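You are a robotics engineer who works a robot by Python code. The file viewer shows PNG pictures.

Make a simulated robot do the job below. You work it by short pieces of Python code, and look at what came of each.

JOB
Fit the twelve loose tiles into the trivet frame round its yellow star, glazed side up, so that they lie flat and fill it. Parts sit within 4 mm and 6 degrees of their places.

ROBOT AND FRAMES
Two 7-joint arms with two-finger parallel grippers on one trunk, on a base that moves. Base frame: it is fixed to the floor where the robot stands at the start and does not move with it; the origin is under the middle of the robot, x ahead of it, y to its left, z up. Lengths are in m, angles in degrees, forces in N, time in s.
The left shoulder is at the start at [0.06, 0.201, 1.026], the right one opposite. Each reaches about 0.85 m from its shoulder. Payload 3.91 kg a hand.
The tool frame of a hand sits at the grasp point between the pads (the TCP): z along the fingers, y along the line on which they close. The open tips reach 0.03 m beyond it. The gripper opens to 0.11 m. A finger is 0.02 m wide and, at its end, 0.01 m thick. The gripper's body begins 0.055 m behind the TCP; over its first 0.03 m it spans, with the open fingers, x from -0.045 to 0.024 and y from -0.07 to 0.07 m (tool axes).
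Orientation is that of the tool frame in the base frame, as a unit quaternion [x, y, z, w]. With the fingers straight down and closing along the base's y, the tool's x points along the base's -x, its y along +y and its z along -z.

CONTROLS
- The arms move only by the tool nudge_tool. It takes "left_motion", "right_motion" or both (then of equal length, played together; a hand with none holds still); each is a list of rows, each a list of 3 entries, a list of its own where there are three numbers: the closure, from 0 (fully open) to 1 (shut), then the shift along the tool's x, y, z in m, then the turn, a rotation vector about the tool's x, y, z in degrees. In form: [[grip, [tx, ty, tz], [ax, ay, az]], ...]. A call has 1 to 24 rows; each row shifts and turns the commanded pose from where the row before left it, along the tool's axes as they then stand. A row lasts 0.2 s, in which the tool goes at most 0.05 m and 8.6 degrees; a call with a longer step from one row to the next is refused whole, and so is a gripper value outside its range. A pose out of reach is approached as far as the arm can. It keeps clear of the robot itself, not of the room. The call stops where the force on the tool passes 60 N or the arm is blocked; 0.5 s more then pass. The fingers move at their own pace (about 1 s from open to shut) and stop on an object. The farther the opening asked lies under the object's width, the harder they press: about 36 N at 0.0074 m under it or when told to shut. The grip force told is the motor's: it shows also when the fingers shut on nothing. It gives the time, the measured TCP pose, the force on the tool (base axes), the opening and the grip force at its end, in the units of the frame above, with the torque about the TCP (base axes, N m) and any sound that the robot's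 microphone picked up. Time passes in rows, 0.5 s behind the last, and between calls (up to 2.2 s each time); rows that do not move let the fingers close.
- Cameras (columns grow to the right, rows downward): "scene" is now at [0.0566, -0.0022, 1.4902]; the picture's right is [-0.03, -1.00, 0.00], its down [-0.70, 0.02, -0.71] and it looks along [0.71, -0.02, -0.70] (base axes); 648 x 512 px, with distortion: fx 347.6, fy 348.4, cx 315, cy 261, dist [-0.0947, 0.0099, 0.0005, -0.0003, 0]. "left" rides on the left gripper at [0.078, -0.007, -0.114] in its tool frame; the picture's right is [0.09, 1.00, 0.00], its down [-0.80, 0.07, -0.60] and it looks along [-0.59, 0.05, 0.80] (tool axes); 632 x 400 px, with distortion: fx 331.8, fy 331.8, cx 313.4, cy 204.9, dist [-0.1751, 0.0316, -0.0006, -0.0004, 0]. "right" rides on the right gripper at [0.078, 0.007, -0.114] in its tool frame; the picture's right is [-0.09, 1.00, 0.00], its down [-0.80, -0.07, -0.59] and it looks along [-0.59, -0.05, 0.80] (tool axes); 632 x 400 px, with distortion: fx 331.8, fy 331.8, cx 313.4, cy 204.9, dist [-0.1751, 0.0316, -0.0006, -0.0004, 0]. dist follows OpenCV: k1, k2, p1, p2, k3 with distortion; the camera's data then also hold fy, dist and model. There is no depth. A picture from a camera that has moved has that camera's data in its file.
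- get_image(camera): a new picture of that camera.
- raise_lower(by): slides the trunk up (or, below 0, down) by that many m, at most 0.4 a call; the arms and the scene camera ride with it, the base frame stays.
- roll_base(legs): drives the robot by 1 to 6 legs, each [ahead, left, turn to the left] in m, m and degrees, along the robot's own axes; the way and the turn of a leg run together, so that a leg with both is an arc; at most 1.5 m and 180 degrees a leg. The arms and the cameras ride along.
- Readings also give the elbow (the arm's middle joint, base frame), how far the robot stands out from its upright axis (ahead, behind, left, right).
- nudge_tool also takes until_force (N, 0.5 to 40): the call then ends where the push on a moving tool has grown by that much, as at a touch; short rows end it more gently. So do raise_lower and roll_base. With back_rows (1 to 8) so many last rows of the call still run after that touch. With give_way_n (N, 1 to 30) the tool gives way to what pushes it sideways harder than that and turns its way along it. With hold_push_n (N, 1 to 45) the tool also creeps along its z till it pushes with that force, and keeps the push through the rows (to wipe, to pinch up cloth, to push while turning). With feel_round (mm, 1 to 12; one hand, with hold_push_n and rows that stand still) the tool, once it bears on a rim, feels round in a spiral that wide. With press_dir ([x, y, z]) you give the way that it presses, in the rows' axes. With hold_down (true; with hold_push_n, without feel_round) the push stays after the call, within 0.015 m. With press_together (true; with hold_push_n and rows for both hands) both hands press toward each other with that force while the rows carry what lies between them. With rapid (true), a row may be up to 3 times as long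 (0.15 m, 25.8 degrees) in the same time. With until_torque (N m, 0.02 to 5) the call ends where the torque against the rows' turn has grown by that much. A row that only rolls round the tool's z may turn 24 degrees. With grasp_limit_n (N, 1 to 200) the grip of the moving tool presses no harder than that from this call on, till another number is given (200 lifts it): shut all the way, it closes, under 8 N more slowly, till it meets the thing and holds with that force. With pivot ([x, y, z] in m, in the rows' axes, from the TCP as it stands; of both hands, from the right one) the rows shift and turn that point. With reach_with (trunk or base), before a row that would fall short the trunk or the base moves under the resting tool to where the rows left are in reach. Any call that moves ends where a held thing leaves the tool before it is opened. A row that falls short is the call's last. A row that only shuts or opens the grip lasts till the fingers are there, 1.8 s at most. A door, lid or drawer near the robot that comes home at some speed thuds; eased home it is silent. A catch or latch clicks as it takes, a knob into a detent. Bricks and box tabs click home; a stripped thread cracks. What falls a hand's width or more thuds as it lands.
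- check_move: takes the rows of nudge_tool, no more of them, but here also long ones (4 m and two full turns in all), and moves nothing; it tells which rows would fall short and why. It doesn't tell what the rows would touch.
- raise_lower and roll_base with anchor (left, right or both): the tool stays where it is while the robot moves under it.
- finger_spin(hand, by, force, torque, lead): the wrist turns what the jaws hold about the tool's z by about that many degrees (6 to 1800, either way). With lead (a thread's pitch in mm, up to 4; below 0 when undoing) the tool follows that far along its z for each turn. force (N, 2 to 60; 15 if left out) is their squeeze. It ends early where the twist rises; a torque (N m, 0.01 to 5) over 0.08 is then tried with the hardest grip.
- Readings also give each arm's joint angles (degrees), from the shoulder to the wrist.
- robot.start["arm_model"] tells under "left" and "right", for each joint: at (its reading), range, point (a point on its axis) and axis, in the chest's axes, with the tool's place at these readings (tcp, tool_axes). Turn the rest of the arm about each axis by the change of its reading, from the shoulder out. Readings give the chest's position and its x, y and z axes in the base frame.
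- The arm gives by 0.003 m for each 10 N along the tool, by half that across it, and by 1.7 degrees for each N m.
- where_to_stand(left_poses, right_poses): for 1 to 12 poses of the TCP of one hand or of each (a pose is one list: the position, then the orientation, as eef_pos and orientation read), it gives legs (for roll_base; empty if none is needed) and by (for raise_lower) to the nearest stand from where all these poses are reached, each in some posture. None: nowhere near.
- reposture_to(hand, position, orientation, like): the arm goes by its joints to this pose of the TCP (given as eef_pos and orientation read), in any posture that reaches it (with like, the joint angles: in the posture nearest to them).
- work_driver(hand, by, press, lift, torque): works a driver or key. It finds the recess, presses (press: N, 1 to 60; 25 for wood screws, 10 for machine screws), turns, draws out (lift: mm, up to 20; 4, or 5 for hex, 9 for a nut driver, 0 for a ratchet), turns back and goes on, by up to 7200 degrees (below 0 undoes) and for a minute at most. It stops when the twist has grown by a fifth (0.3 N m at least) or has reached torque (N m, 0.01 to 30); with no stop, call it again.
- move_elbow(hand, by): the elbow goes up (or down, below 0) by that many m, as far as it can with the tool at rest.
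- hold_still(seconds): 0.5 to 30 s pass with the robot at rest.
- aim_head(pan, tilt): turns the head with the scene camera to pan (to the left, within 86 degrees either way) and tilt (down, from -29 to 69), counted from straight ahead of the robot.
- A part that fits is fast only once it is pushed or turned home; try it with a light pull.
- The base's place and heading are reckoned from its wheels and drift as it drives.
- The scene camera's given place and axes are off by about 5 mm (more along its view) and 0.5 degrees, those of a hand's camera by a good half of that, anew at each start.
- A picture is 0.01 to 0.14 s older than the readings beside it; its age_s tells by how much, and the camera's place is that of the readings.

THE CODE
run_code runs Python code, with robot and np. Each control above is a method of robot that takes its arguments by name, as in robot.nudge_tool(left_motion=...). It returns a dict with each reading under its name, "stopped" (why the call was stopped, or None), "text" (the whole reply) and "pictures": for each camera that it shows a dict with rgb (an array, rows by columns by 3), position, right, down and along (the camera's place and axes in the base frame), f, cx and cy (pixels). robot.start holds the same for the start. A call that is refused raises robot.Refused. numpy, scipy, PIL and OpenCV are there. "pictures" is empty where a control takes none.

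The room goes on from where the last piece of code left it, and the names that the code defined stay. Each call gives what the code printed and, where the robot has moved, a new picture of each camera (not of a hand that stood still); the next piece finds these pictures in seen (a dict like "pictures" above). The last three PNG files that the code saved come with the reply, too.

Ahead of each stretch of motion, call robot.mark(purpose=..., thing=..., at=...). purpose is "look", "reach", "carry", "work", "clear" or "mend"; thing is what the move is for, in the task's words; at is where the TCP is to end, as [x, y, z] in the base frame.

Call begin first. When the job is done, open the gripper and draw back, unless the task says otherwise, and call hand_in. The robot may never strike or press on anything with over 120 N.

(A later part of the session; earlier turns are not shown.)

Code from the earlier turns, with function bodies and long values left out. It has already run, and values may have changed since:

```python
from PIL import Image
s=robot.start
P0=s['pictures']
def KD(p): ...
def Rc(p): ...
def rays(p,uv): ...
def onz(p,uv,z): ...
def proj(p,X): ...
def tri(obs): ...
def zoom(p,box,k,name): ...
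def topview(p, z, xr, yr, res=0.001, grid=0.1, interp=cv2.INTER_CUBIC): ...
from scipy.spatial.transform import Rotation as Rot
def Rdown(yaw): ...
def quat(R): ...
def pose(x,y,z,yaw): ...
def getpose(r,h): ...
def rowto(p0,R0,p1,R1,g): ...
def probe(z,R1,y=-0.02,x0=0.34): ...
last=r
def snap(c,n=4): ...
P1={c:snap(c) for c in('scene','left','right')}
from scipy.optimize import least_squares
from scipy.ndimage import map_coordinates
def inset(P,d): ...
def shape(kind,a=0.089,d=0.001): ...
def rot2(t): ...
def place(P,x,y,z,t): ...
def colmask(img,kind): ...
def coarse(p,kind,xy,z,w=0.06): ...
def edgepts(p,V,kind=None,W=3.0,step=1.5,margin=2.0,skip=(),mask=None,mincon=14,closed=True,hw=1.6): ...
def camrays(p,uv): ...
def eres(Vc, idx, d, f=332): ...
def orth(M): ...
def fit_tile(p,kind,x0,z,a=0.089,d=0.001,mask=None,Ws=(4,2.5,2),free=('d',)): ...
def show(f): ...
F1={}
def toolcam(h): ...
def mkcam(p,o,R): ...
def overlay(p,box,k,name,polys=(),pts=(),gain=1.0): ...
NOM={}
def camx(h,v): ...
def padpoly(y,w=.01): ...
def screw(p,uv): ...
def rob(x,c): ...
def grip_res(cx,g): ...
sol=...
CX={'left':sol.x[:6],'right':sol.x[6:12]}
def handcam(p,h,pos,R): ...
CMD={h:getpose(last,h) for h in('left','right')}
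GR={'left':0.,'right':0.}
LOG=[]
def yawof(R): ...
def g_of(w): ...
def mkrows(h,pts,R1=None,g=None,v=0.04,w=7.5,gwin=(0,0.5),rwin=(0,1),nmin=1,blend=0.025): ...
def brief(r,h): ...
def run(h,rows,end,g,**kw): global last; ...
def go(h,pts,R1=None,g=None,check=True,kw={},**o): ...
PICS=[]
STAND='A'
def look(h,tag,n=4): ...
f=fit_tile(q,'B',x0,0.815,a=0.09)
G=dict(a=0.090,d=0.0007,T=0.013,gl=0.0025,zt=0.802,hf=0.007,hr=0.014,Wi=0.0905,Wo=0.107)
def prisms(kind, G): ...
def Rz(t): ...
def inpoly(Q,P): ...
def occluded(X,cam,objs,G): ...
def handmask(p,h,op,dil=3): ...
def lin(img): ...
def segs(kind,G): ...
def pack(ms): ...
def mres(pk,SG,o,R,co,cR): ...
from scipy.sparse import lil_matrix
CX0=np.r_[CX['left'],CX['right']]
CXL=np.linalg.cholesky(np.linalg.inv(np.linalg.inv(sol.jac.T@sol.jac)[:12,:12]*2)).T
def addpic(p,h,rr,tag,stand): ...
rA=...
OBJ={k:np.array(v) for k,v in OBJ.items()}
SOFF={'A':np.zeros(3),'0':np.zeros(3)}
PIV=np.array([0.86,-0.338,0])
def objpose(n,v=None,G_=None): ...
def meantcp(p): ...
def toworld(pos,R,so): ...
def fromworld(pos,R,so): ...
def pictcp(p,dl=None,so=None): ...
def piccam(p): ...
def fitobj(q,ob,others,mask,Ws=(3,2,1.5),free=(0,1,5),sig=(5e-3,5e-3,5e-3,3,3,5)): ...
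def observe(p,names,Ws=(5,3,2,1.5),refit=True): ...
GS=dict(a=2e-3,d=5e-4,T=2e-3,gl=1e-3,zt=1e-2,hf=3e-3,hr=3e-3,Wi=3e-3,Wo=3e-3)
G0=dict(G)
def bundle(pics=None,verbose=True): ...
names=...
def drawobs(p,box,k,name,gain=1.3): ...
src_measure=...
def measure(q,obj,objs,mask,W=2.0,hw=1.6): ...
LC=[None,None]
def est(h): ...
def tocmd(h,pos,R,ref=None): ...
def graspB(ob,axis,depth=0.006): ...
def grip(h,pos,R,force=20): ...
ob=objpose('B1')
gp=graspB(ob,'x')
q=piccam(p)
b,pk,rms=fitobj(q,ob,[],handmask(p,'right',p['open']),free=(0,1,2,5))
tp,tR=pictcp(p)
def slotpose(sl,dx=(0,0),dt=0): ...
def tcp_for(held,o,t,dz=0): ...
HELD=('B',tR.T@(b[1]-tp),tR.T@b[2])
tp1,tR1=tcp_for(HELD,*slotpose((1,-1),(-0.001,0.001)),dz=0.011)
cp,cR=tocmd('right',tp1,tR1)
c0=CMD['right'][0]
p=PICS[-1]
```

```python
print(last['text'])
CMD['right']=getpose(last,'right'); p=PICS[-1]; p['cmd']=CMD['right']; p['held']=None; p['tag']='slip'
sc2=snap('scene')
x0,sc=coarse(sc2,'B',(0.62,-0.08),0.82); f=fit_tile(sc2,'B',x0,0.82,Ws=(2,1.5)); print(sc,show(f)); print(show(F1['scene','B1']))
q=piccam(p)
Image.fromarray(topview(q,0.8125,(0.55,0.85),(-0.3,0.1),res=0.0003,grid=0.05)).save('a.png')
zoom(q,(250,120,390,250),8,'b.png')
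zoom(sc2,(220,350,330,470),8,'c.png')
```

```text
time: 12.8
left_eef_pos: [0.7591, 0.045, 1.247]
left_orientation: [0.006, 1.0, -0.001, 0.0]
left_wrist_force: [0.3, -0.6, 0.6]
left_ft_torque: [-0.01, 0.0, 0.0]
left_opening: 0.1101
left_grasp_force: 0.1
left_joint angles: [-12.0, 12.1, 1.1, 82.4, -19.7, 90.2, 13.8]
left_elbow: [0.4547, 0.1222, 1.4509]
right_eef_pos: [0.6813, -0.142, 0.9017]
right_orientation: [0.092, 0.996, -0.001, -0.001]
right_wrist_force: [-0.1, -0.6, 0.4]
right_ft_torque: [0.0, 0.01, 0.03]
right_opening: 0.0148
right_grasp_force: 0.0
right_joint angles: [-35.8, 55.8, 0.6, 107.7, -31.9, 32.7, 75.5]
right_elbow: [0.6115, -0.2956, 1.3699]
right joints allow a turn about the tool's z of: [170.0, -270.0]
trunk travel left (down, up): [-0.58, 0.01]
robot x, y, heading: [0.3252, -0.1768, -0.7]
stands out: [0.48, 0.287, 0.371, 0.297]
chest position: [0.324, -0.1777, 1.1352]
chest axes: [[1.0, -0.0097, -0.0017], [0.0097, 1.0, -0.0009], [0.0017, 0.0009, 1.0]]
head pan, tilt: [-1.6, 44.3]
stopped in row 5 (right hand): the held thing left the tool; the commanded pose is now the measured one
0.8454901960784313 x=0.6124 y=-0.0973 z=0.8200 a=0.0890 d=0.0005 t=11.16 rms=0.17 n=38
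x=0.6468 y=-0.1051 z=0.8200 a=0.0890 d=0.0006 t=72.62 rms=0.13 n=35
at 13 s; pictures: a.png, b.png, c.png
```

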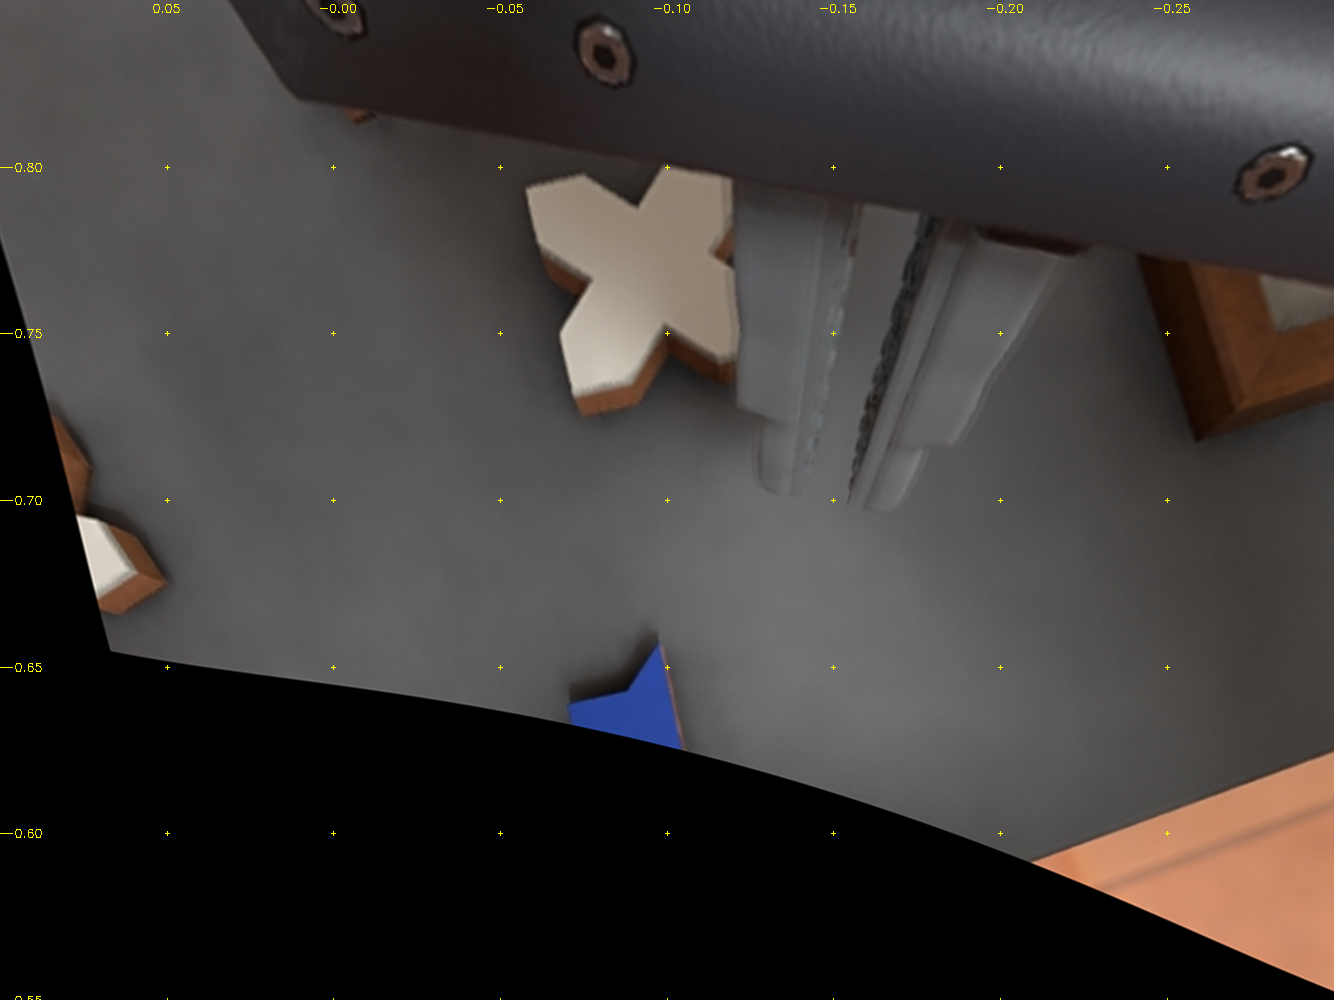

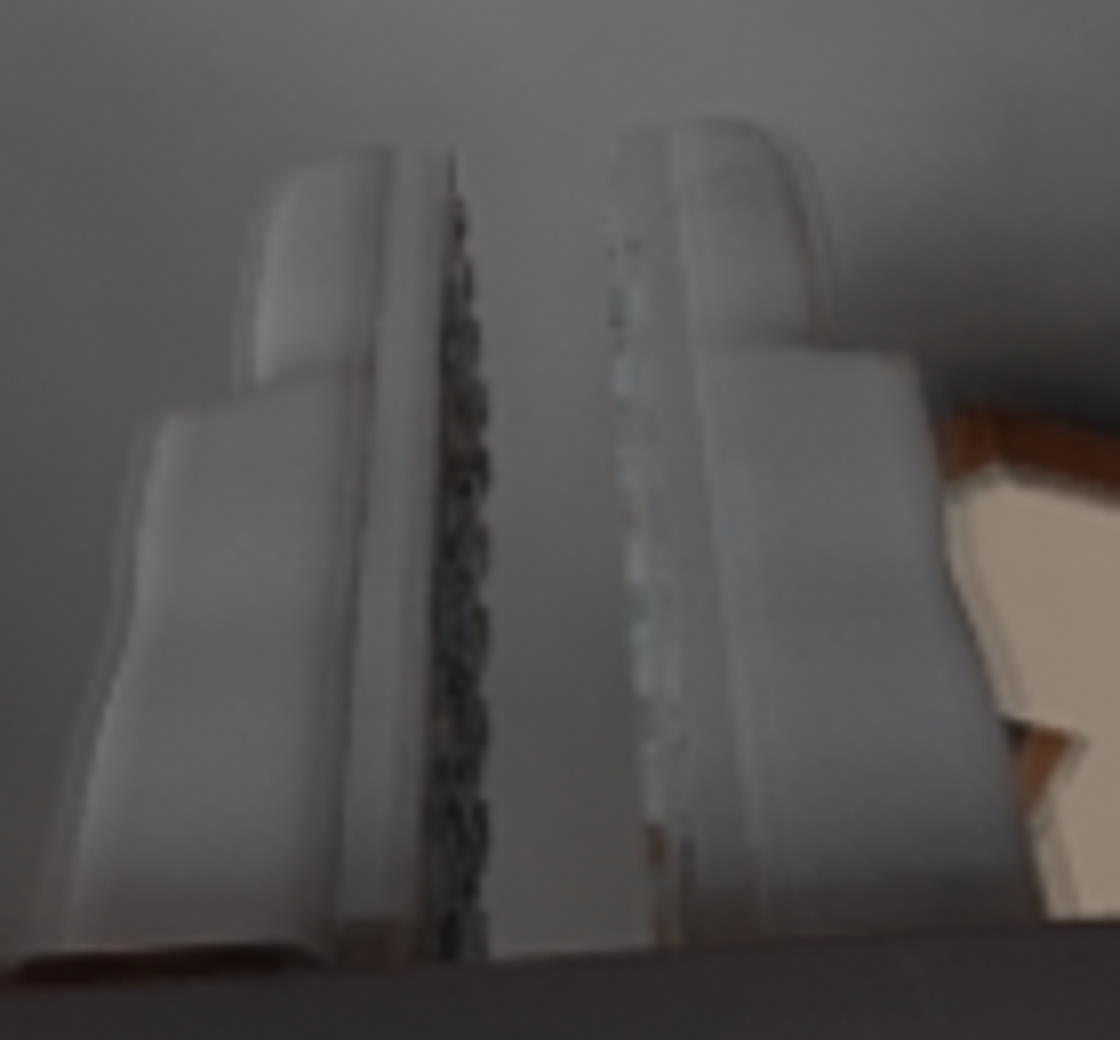

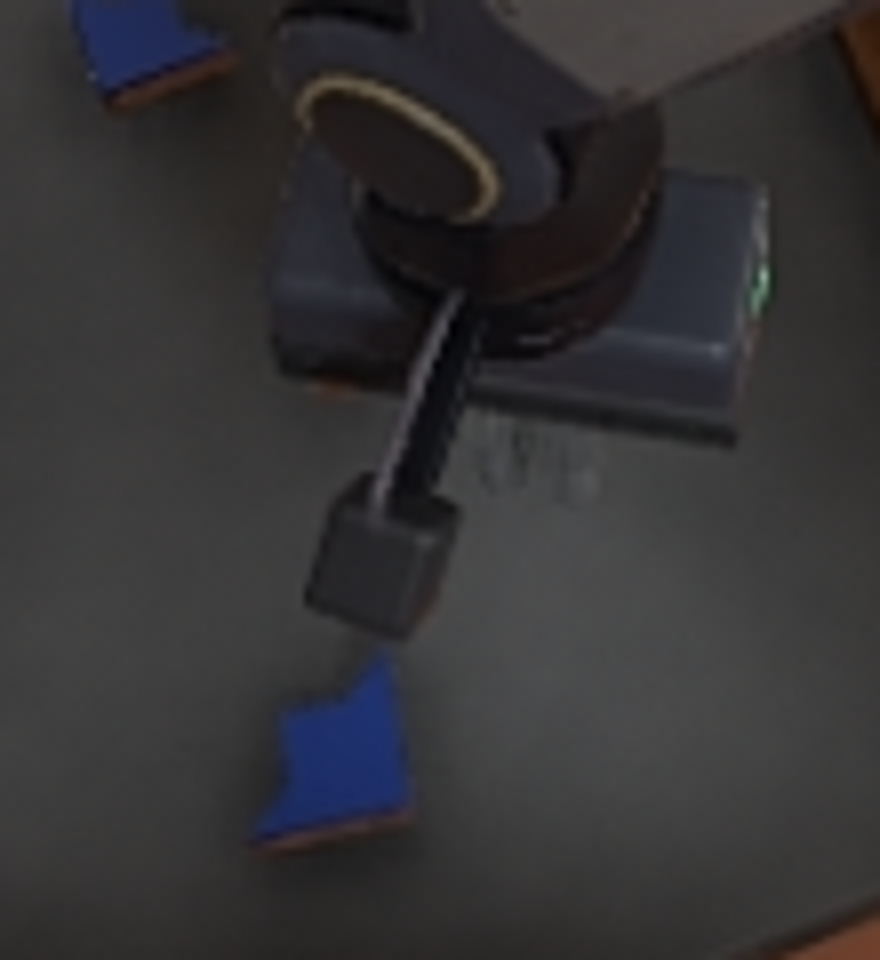

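```python
def run(h,rows,end,g,**kw):
    global last
    r=robot.nudge_tool(**{h+'_motion':rows},**kw); CMD[h]=end; GR[h]=g; last=r
    LOG.append((h,end,{k:v for k,v in r.items() if k!='pictures'})); brief(r,h)
    if r['stopped']: CMD[h]=getpose(r,h)
    return r
G['tp']=0.0; GS['tp']=1e-3; G0['tp']=0.0
def segs(kind,G):
    out={}
    for k,(P,z1,zg,z0) in enumerate(prisms(kind,G)):
        for ty,z in(('top',z1),('gl',zg),('bot',z0)):
            if z is None: continue
            Q=inset(P,G['tp']) if (ty=='bot' and k==0) else P
            V=np.c_[Q,np.full(len(Q),z)]; S=np.stack([V,np.roll(V,-1,0)],1)
            for i in range(len(P)): out[k,i,ty]=S[i]
    return out
OBJ['B1b']=np.array([0.614,-0.106,11.2]); p['open']=0.014
observe(p,['F','C2','C1'],Ws=(5,3,2)); 
b,pk,rms=fitobj(piccam(p),objpose('B1b'),[],None,Ws=(6,4,2)); print(b,rms)
OBJ['B1b']=np.array([b[1][0],b[1][1],np.degrees(np.arctan2(b[2][1,0],b[2][0,0]))]); print(OBJ['B1b'])
bundle()
gp=graspB(objpose('B1b'),'y',0.0105)
robot.mark(purpose='mend',thing='blue corner tile',at=gp.tolist())
cp,cR=tocmd('right',gp+[0,0,0.035],Rdown(OBJ['B1b'][2]))
r=go('right',[cp+[0,0,0.02],cp],cR,g_of(0.05),v=0.025,gwin=(-1,0))
look('right','B1b pre'); p=PICS[-1]; observe(p,['B1b','C1']); bundle(); print(OBJ['B1b'])
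drawobs(p,(230,60,410,200),8,'a.png')
```

```text
('B', array([ 0.6149, -0.1074,  0.8125]), array([[ 0.9775, -0.2109,  0.    ],
       [ 0.2109,  0.9775,  0.    ],
       [ 0.    ,  0.    ,  1.    ]])) 0.038486565267627004
[ 0.6149 -0.1074 12.1728]
chi2/n 0.65 a=90.13(0.25) d=0.72(0.06) T=13.97(0.23) gl=3.22(0.16) zt=798.39(0.63) hf=12.05(0.24) hr=17.56(0.33) Wi=89.49(0.17) Wo=107.45(0.17) tp=0.44(0.12)
CX {'left': array([ 0.36, -0.12,  0.06,  0.01, -0.1 , -0.16]), 'right': array([-2.9 , -2.21,  2.1 , -0.13, -0.11,  0.24])} {'A': array([0., 0., 0.]), '0': array([-0.26, -0.64, -0.15])}
  right standA [-0.51  0.43 -0.43  0.01 -0.02 -0.09] {'F': (33, 0.17), 'C2': (24, 0.14), 'B2': (14, 0.17), 'G3': (16, 0.41), 'C3': (18, 0.12)}
  left standA [ 0.06 -0.44  0.64 -0.07  0.01  0.03] {'F': (36, 0.37), 'C2': (16, 0.07), 'C3': (16, 0.06), 'C4': (16, 0.05), 'B2': (8, 0.16), 'B3': (10, 0.11), 'B4': (10, 0.12), 'G1': (12, 0.22), 'G3': (16, 0.89)}
  right start [ 0.13 -0.05 -0.17 -0.12  0.04 -0.01] {'B1': (10, 0.65), 'G1': (14, 0.25), 'C4': (10, 0.27)}
  left start [-0.13  0.05  0.34  0.01  0.1  -0.02] {'F': (36, 0.55), 'C1': (28, 0.14), 'B1': (10, 0.23), 'G3': (2, 0.04)}
  right B1 pre [ 0.15 -0.14 -0.45 -0.09 -0.02  0.08] {'B1': (18, 0.18), 'C1': (26, 0.52)}
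  right slip [ 0.32  0.16  0.08 -0.13 -0.05  0.07] {'F': (9, 0.58), 'C2': (28, 0.13), 'C1': (12, 0.21)}
t 14.7 right pos [ 0.6355 -0.0859  0.8677] yaw 12.29 err mm [0.4 1.  0.6] deg [-0.07 -0.27  0.21] F [0.5, 0.2, 0.2] T [0.01, -0.01, -0.01] open 0.0501 gf 0.0 q [-42.4, 64.3, 4.0, 105.9, -38.1, 29.8, 68.2] chest z 1.1352 stopped None {"right joints allow a turn about the tool's z of": [180.0, -260.0]}
chi2/n 0.63 a=90.08(0.23) d=0.74(0.05) T=13.57(0.19) gl=3.24(0.13) zt=799.27(0.59) hf=11.91(0.24) hr=16.93(0.32) Wi=89.40(0.16) Wo=107.38(0.17) tp=0.23(0.11)
CX {'left': array([ 0.31, -0.07,  0.02,  0.02, -0.08, -0.15]), 'right': array([-2.97, -2.23,  2.04, -0.14, -0.06,  0.24])} {'A': array([0., 0., 0.]), '0': array([ 0.08, -0.34, -0.18])}
  left standA [ 0.08 -0.4   0.65 -0.05  0.    0.02] {'F': (36, 0.39), 'C2': (16, 0.07), 'C3': (16, 0.06), 'C4': (16, 0.05), 'B2': (8, 0.16), 'B3': (10, 0.12), 'B4': (10, 0.12), 'G1': (12, 0.22), 'G3': (16, 0.92)}
  right start [ 0.16 -0.03 -0.12 -0.1   0.02 -0.01] {'B1': (10, 0.64), 'G1': (14, 0.21), 'C4': (10, 0.22)}
  left start [-0.16  0.03  0.35  0.    0.1  -0.03] {'F': (36, 0.59), 'C1': (28, 0.14), 'B1': (10, 0.23), 'G3': (2, 0.04)}
  right B1 pre [ 0.24  0.22 -0.23 -0.04 -0.01  0.06] {'B1': (18, 0.14), 'C1': (26, 0.55)}
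  right slip [ 0.35  0.3   0.38 -0.08 -0.06  0.06] {'F': (9, 0.79), 'C2': (28, 0.13), 'C1': (12, 0.16)}
  right B1b pre [-0.19 -0.72 -0.6  -0.12 -0.    0.02] {'B1b': (13, 0.06), 'C1': (28, 0.17)}
[ 0.6145 -0.107  11.9121]
at 15 s; pictures: scene, right, a.png
```

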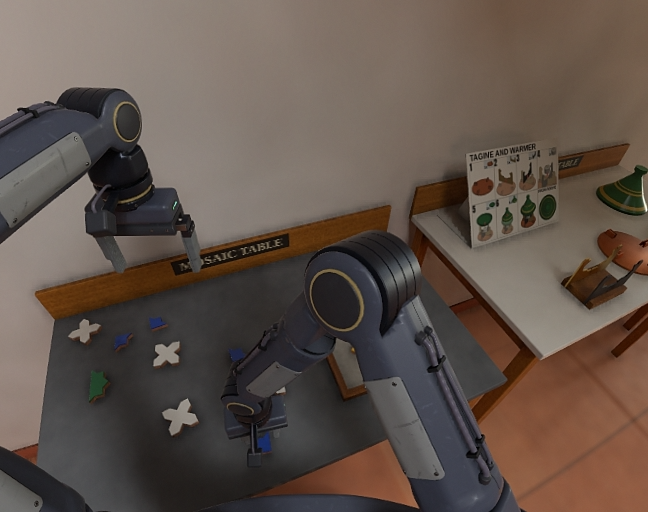

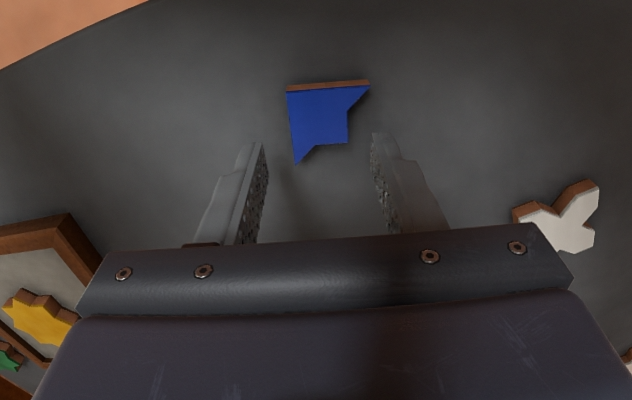

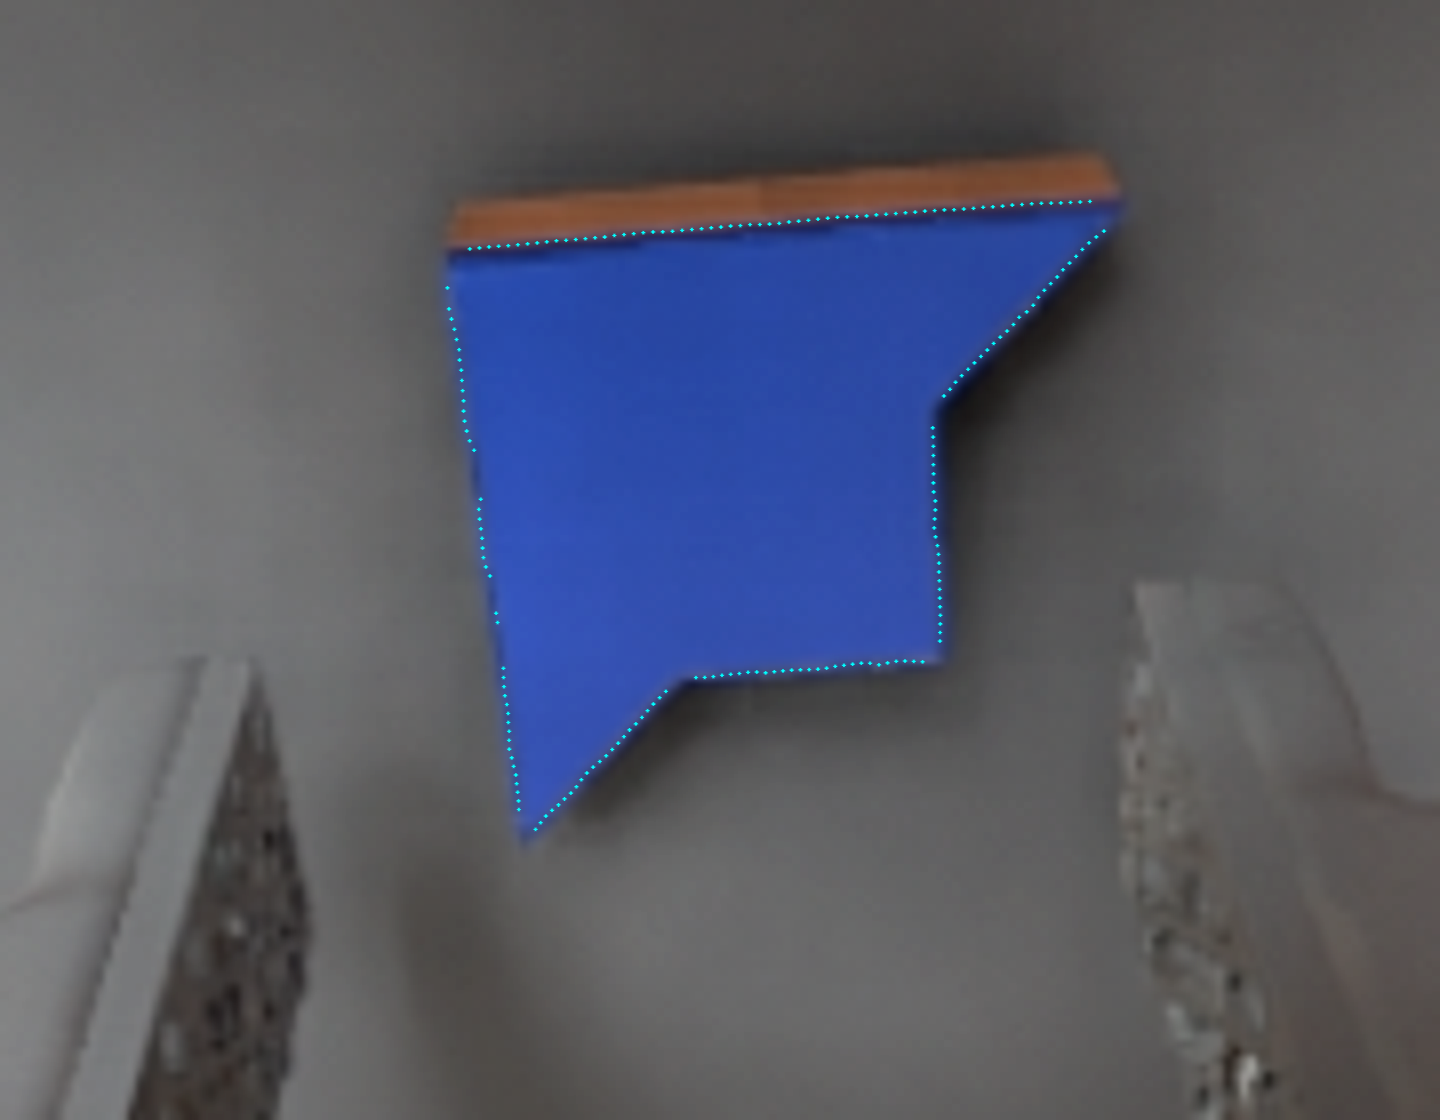

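```python
def graspB(ob,axis,depth=0.0105,off=0.0244):
    k,o,R=ob; hh=G['a']/2/np.sqrt(2); loc=np.array([hh/2,off,0.03-depth]) if axis=='x' else np.array([off,hh/2,0.03-depth])
    return o+R@loc
def grip(h,pos,R,wid,**kw):
    cp,cR=tocmd(h,pos,R); rows,end,g=mkrows(h,[cp+[0,0,0.02],cp],cR,v=0.015,rwin=(0,.5),blend=0.008)
    rows+=[[g,[0,0,0],[0,0,0]],[g_of(wid),[0,0,0],[0,0,0]]]
    return run(h,rows,end,g_of(wid),**kw)
def inhand(p,held,free=(0,1,2,3,4,5),sig=(2e-3,1e-3,1e-3,1,2,2),Ws=(4,2.5,2),others=()):
    h=p['h']; q=mkcam(p,*camx(h,CX[h])); tp,tR=pictcp(p)
    oth=[(k,tR.T@(o-tp),tR.T@R) for k,o,R in others]
    b,pk,rms=fitobj(q,held,oth,handmask(p,h,p['open'],2),Ws=Ws,free=free,sig=sig)
    print('in hand',(b[1]*1e3).round(2),'up',np.degrees(b[2][:2,2]).round(2),'yaw %.2f'%np.degrees(np.arctan2(b[2][1,0],b[2][0,0])),'rms',None if rms is None else round(rms,2),'n',len(pk['keys']),'sd',pk.get('sd'))
    p['heldpk']=pk; return b
ob=objpose('B1b'); gp=graspB(ob,'y')
r=grip('right',gp,Rdown(OBJ['B1b'][2]),0.0268,grasp_limit_n=200)
look('right','B1b held'); p=PICS[-1]; tp,tR=pictcp(p)
HELD=inhand(p,('B',tR.T@(ob[1]-tp),tR.T@ob[2])); p['held']=HELD
overlay(p,(230,80,410,220),6,'a.png',[],p['heldpk']['pts'],1.4)
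r=go('right',[CMD['right'][0]+[0,0,0.007]],v=0.003)
look('right','B1b lifted'); p=PICS[-1]
H2=inhand(p,HELD); p['held']=H2
overlay(p,(230,80,410,220),6,'b.png',[],p['heldpk']['pts'],1.4)
```

```text
t 16.6 right pos [ 0.6368 -0.0847  0.8314] yaw 11.82 err mm [ 2.   1.5 -0.7] deg [ 0.17 -0.12  0.13] F [0.2, 0.5, 0.3] T [0.0, 0.01, -0.01] open 0.0303 gf 11.7 q [-43.0, 69.8, 1.5, 104.1, -39.0, 25.1, 69.6] chest z 1.1352 stopped None {'left_mean force': [0.16, 0.09, 0.12], 'right_mean force': [-0.1, 0.27, 0.14], "right joints allow a turn about the tool's z of": [180.0, -260.0]}
in hand [ 25.31 -16.22  19.13] up [-0.22 -0.2 ] yaw 179.23 rms 0.12 n 14 sd [0.0002 0.0001 0.0004 0.7893 0.3095 0.2489]
t 17.8 right pos [ 0.6348 -0.0847  0.8396] yaw 11.59 err mm [0.  1.5 0.5] deg [ 0.16 -0.01 -0.1 ] F [0.7, 0.3, -0.3] T [0.02, -0.02, 0.04] open 0.0304 gf 13.8 q [-42.9, 68.7, 1.9, 104.6, -38.7, 25.9, 69.3] chest z 1.1352 stopped None {"right joints allow a turn about the tool's z of": [180.0, -260.0]}
in hand [ 25.26 -16.24  19.33] up [-0.16 -0.43] yaw 179.18 rms 0.12 n 14 sd [0.0002 0.0001 0.0004 0.7895 0.3114 0.2477]
at 18 s; pictures: scene, right, a.png, b.png
```

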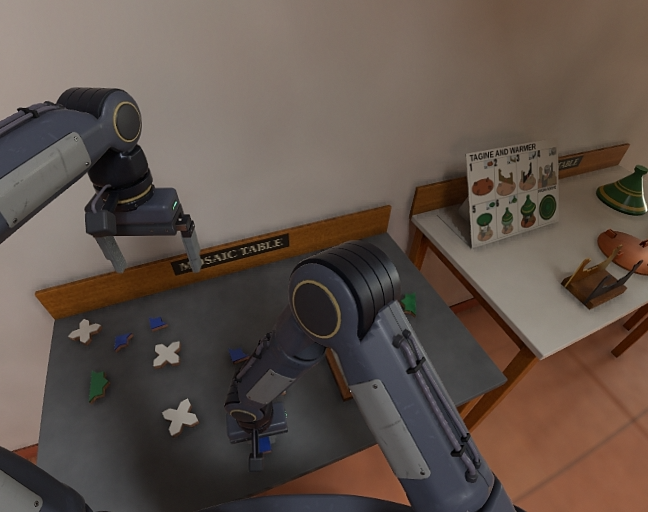

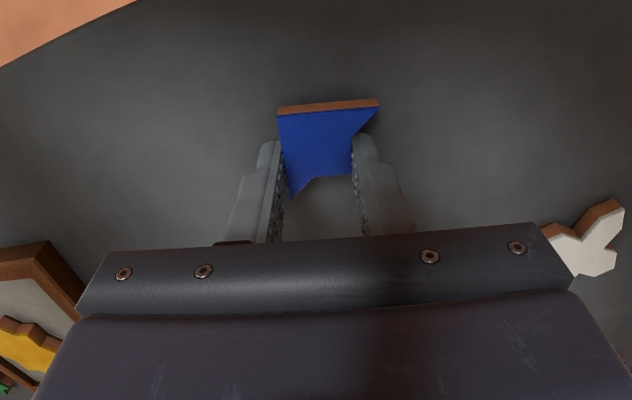

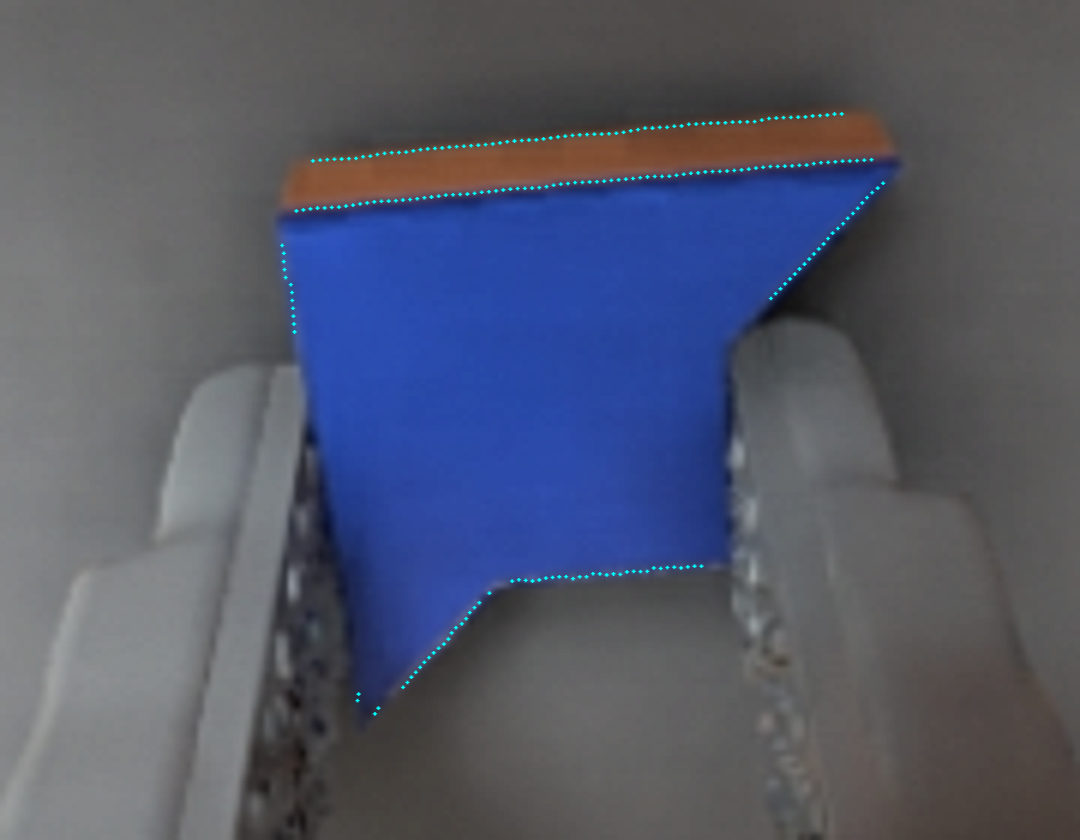

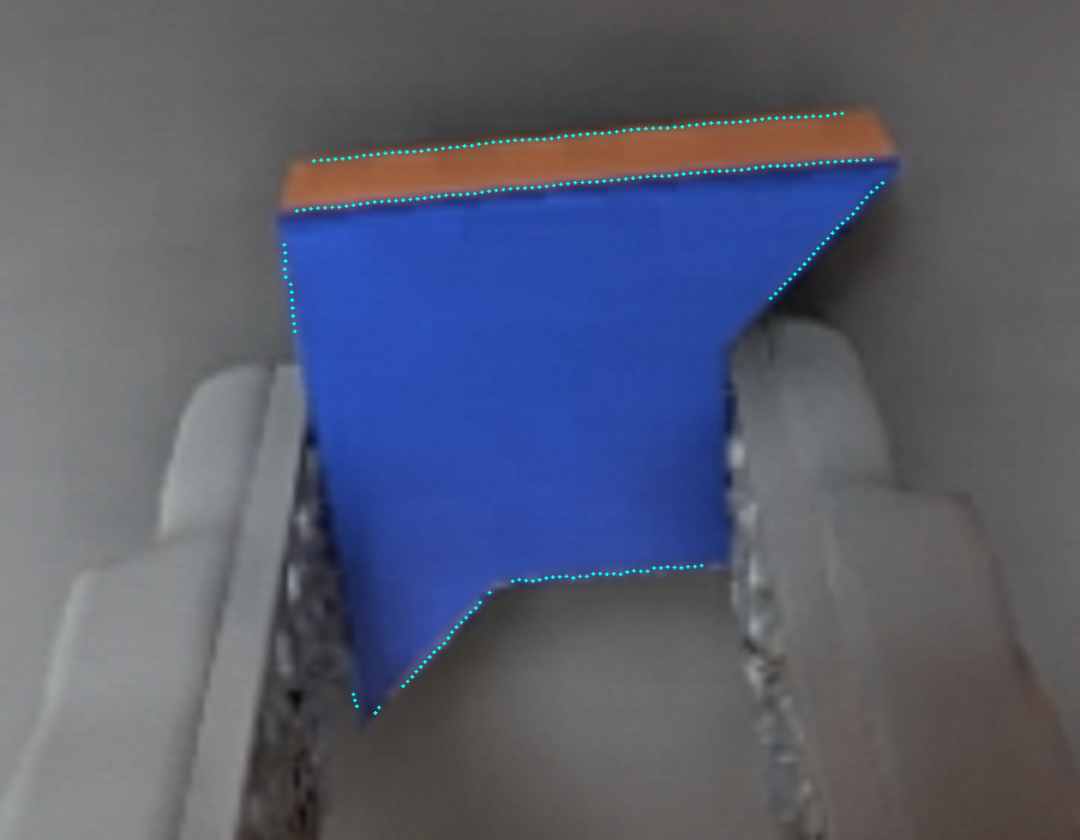

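```python
HELD=H2
tp1,tR1=tcp_for(HELD,*slotpose((1,-1),(-0.001,0.001)),dz=0.012); print(tp1,yawof(tR1))
observe(p,['F','C1']); bundle(verbose=False)
cp,cR=tocmd('right',tp1,tR1); c0=CMD['right'][0]
robot.mark(purpose='carry',thing='blue corner tile',at=(tp1-[0,0,0.009]).tolist())
r=go('right',[(c0[0],c0[1],0.882),(cp[0],cp[1],0.882),cp],cR,rwin=(.05,.9),v=0.032,blend=0.015)
look('right','B1 hover'); p=PICS[-1]; p['held']=HELD
if not r['stopped']:
    observe(p,['F','G3'],Ws=(5,3,2)); bundle(verbose=False); observe(p,['F','G3'],Ws=(2,),refit=False); bundle()
    H2=inhand(p,HELD)
    overlay(p,(0,0,632,300),3,'a.png',[],[u for pk in list(p['obs'].values())+[p['heldpk']] for u in pk['pts']],1.3)
    for kk,v in zip(p['obs']['F']['keys'],p['obs']['F']['res']): print(kk,round(v,2),end='; ')
```

```text
[ 0.9489 -0.3774  0.8561] 106.54510456262196
t 22.3 right pos [ 0.9493 -0.3788  0.8575] yaw 106.10 err mm [ 1.4 -0.9  0.9] deg [ 0.16  0.07 -0.3 ] F [-0.2, -0.3, -0.3] T [0.0, 0.03, 0.0] open 0.0304 gf 14.5 q [13.4, 72.2, 25.6, 57.5, -52.1, 62.3, -82.3] chest z 1.1354 stopped None {"right joints allow a turn about the tool's z of": [290.0, -90.0]}
chi2/n 0.72 a=89.92(0.20) d=0.73(0.05) T=14.18(0.15) gl=3.20(0.12) zt=798.92(0.44) hf=12.21(0.20) hr=17.51(0.25) Wi=89.02(0.12) Wo=107.65(0.13) tp=0.57(0.10)
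CX {'left': array([ 0.18,  0.04, -0.07,  0.04, -0.02, -0.13]), 'right': array([-3.1 , -2.36,  1.94, -0.18,  0.01,  0.2 ])} {'A': array([0., 0., 0.]), '0': array([ 0.25,  0.1 , -0.17])}
  left start [-0.23  0.12  0.45 -0.01  0.08 -0.03] {'F': (36, 0.55), 'C1': (28, 0.15), 'B1': (10, 0.23), 'G3': (2, 0.03)}
  right B1 pre [ 0.1   0.44 -0.22 -0.04 -0.03  0.09] {'B1': (18, 0.22), 'C1': (26, 0.5)}
  right slip [ 0.01  0.41  0.77 -0.11 -0.01  0.03] {'F': (9, 0.27), 'C2': (28, 0.13), 'C1': (12, 0.24)}
  right B1b pre [-0.32 -0.45 -0.49 -0.09 -0.    0.04] {'B1b': (13, 0.07), 'C1': (28, 0.27)}
  right B1b lifted [ 1.03 -0.77  0.25 -0.01  0.02  0.14] {'F': (18, 0.57), 'C1': (24, 0.29)}
  right B1 hover [-0.25 -0.2  -0.86 -0.06  0.08 -0.09] {'F': (25, 0.35)}
in hand [ 25.9  -16.04  18.76] up [ 0.26 -0.31] yaw 179.84 rms 0.1 n 11 sd [0.0002 0.0001 0.0005 0.7875 0.3569 0.2472]
(0, 9, 'top') -0.01; (0, 9, 'top') -0.04; (0, 10, 'gl') -0.19; (0, 10, 'gl') -0.04; (0, 12, 'gl') -0.45; (0, 12, 'gl') -0.73; (0, 13, 'gl') 0.2; (0, 13, 'gl') -0.11; (0, 10, 'bot') -0.34; (0, 10, 'bot') -0.06; (0, 12, 'bot') -0.29; (0, 12, 'bot') -0.24; (0, 13, 'bot') -0.12; (0, 13, 'bot') 0.04; (1, 0, 'top') 0.05; (1, 0, 'top') -0.04; (1, 2, 'top') 0.02; (1, 2, 'top') 0.0; (1, 2, 'top') -0.02; (1, 3, 'bot') 0.8; (1, 3, 'bot') 0.77; (1, 3, 'bot') 0.7; (2, 0, 'bot') 0.41; (2, 0, 'bot') 0.28; (2, 0, 'bot') 0.13;
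at 22 s; pictures: scene, right, a.png
```

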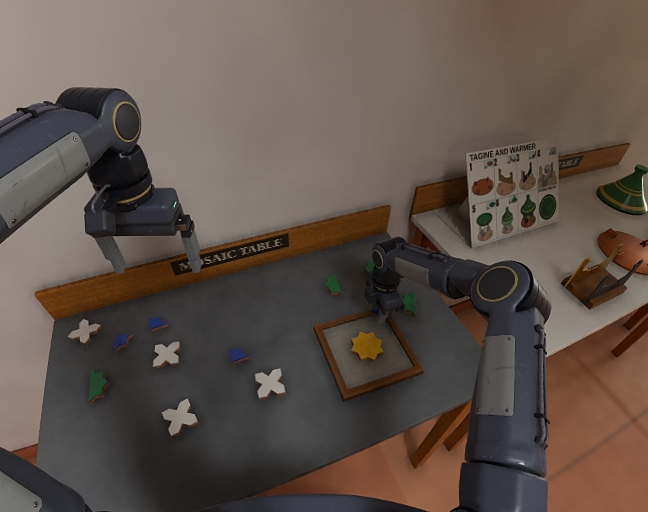

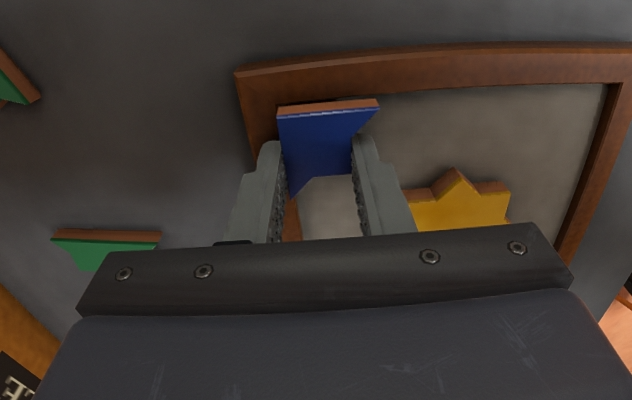

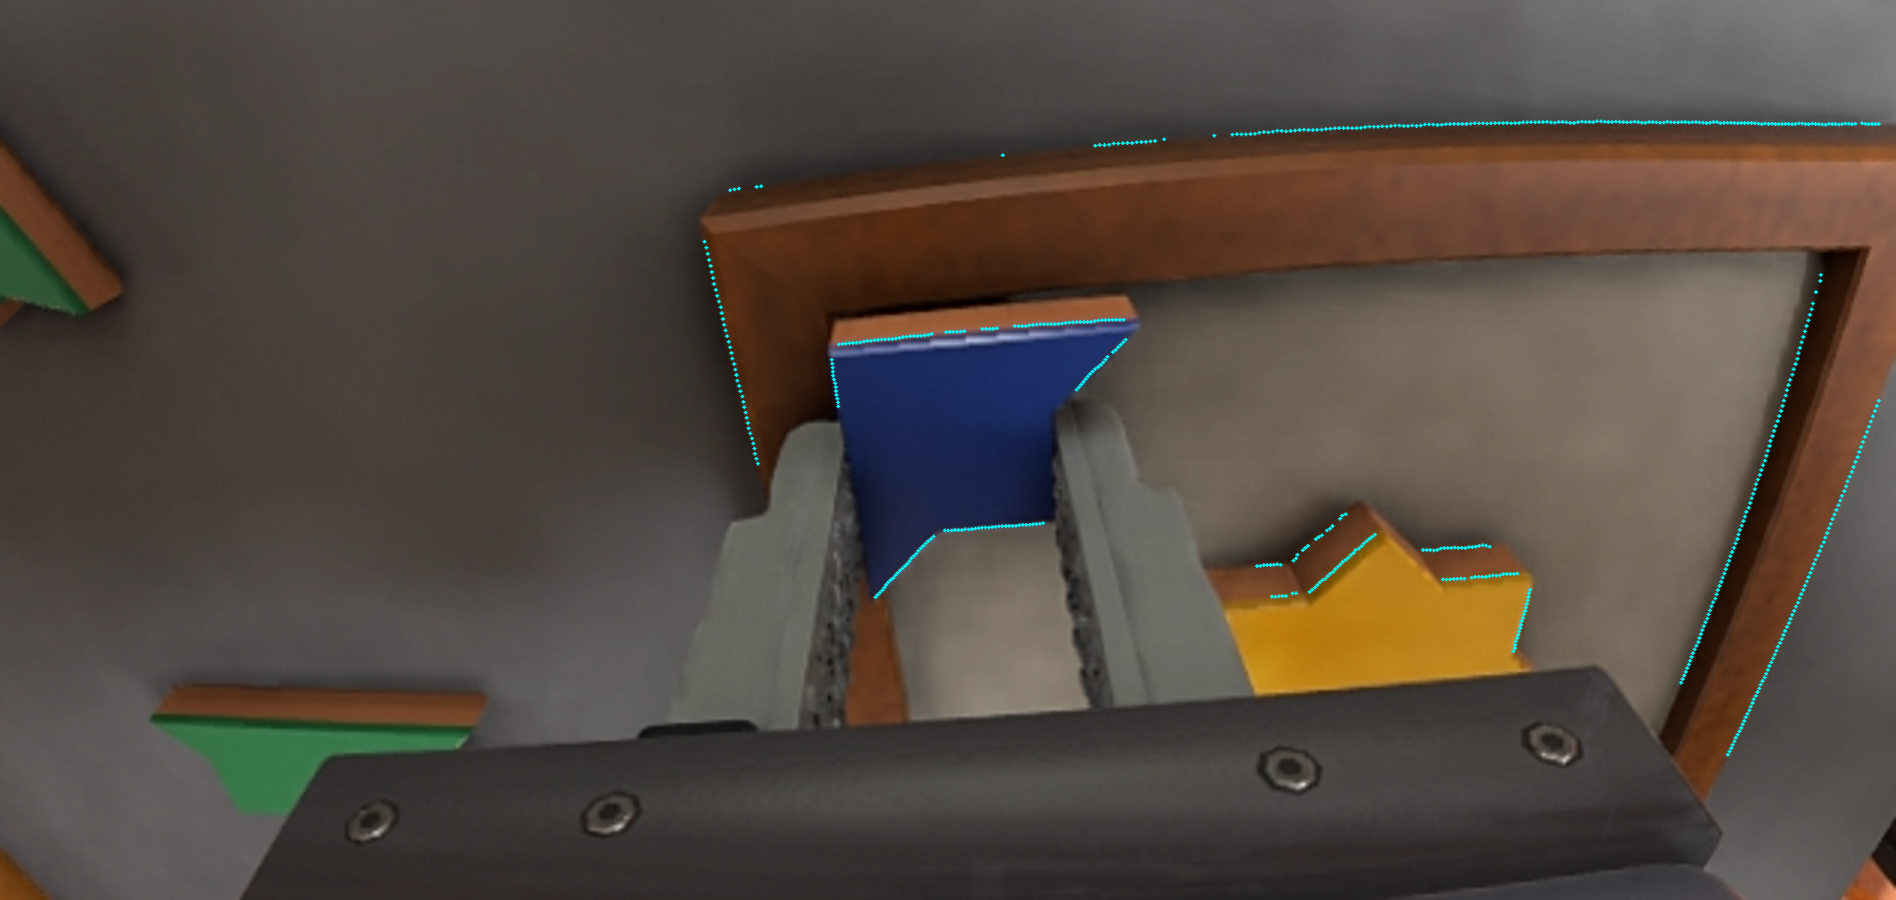

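```python
q=piccam(p)
def wires(ob,tys=('top',)):
    k,o,R=ob; out=[]
    for P,z1,zg,z0 in prisms(k,G):
        for ty,z in(('top',z1),('bot',z0)):
            if ty in tys: out.append(np.c_[P,np.full(len(P),z)]@R.T+o)
    return out
overlay(q,(220,45,420,245),7,'a.png',[],[],1.6)
overlay(q,(500,30,632,160),9,'b.png',[],[],1.6)
overlay(q,(220,30,632,270),4,'c.png',wires(objpose('F')),[],1.6)
```

```text
at 22 s; pictures: a.png, b.png, c.png
```

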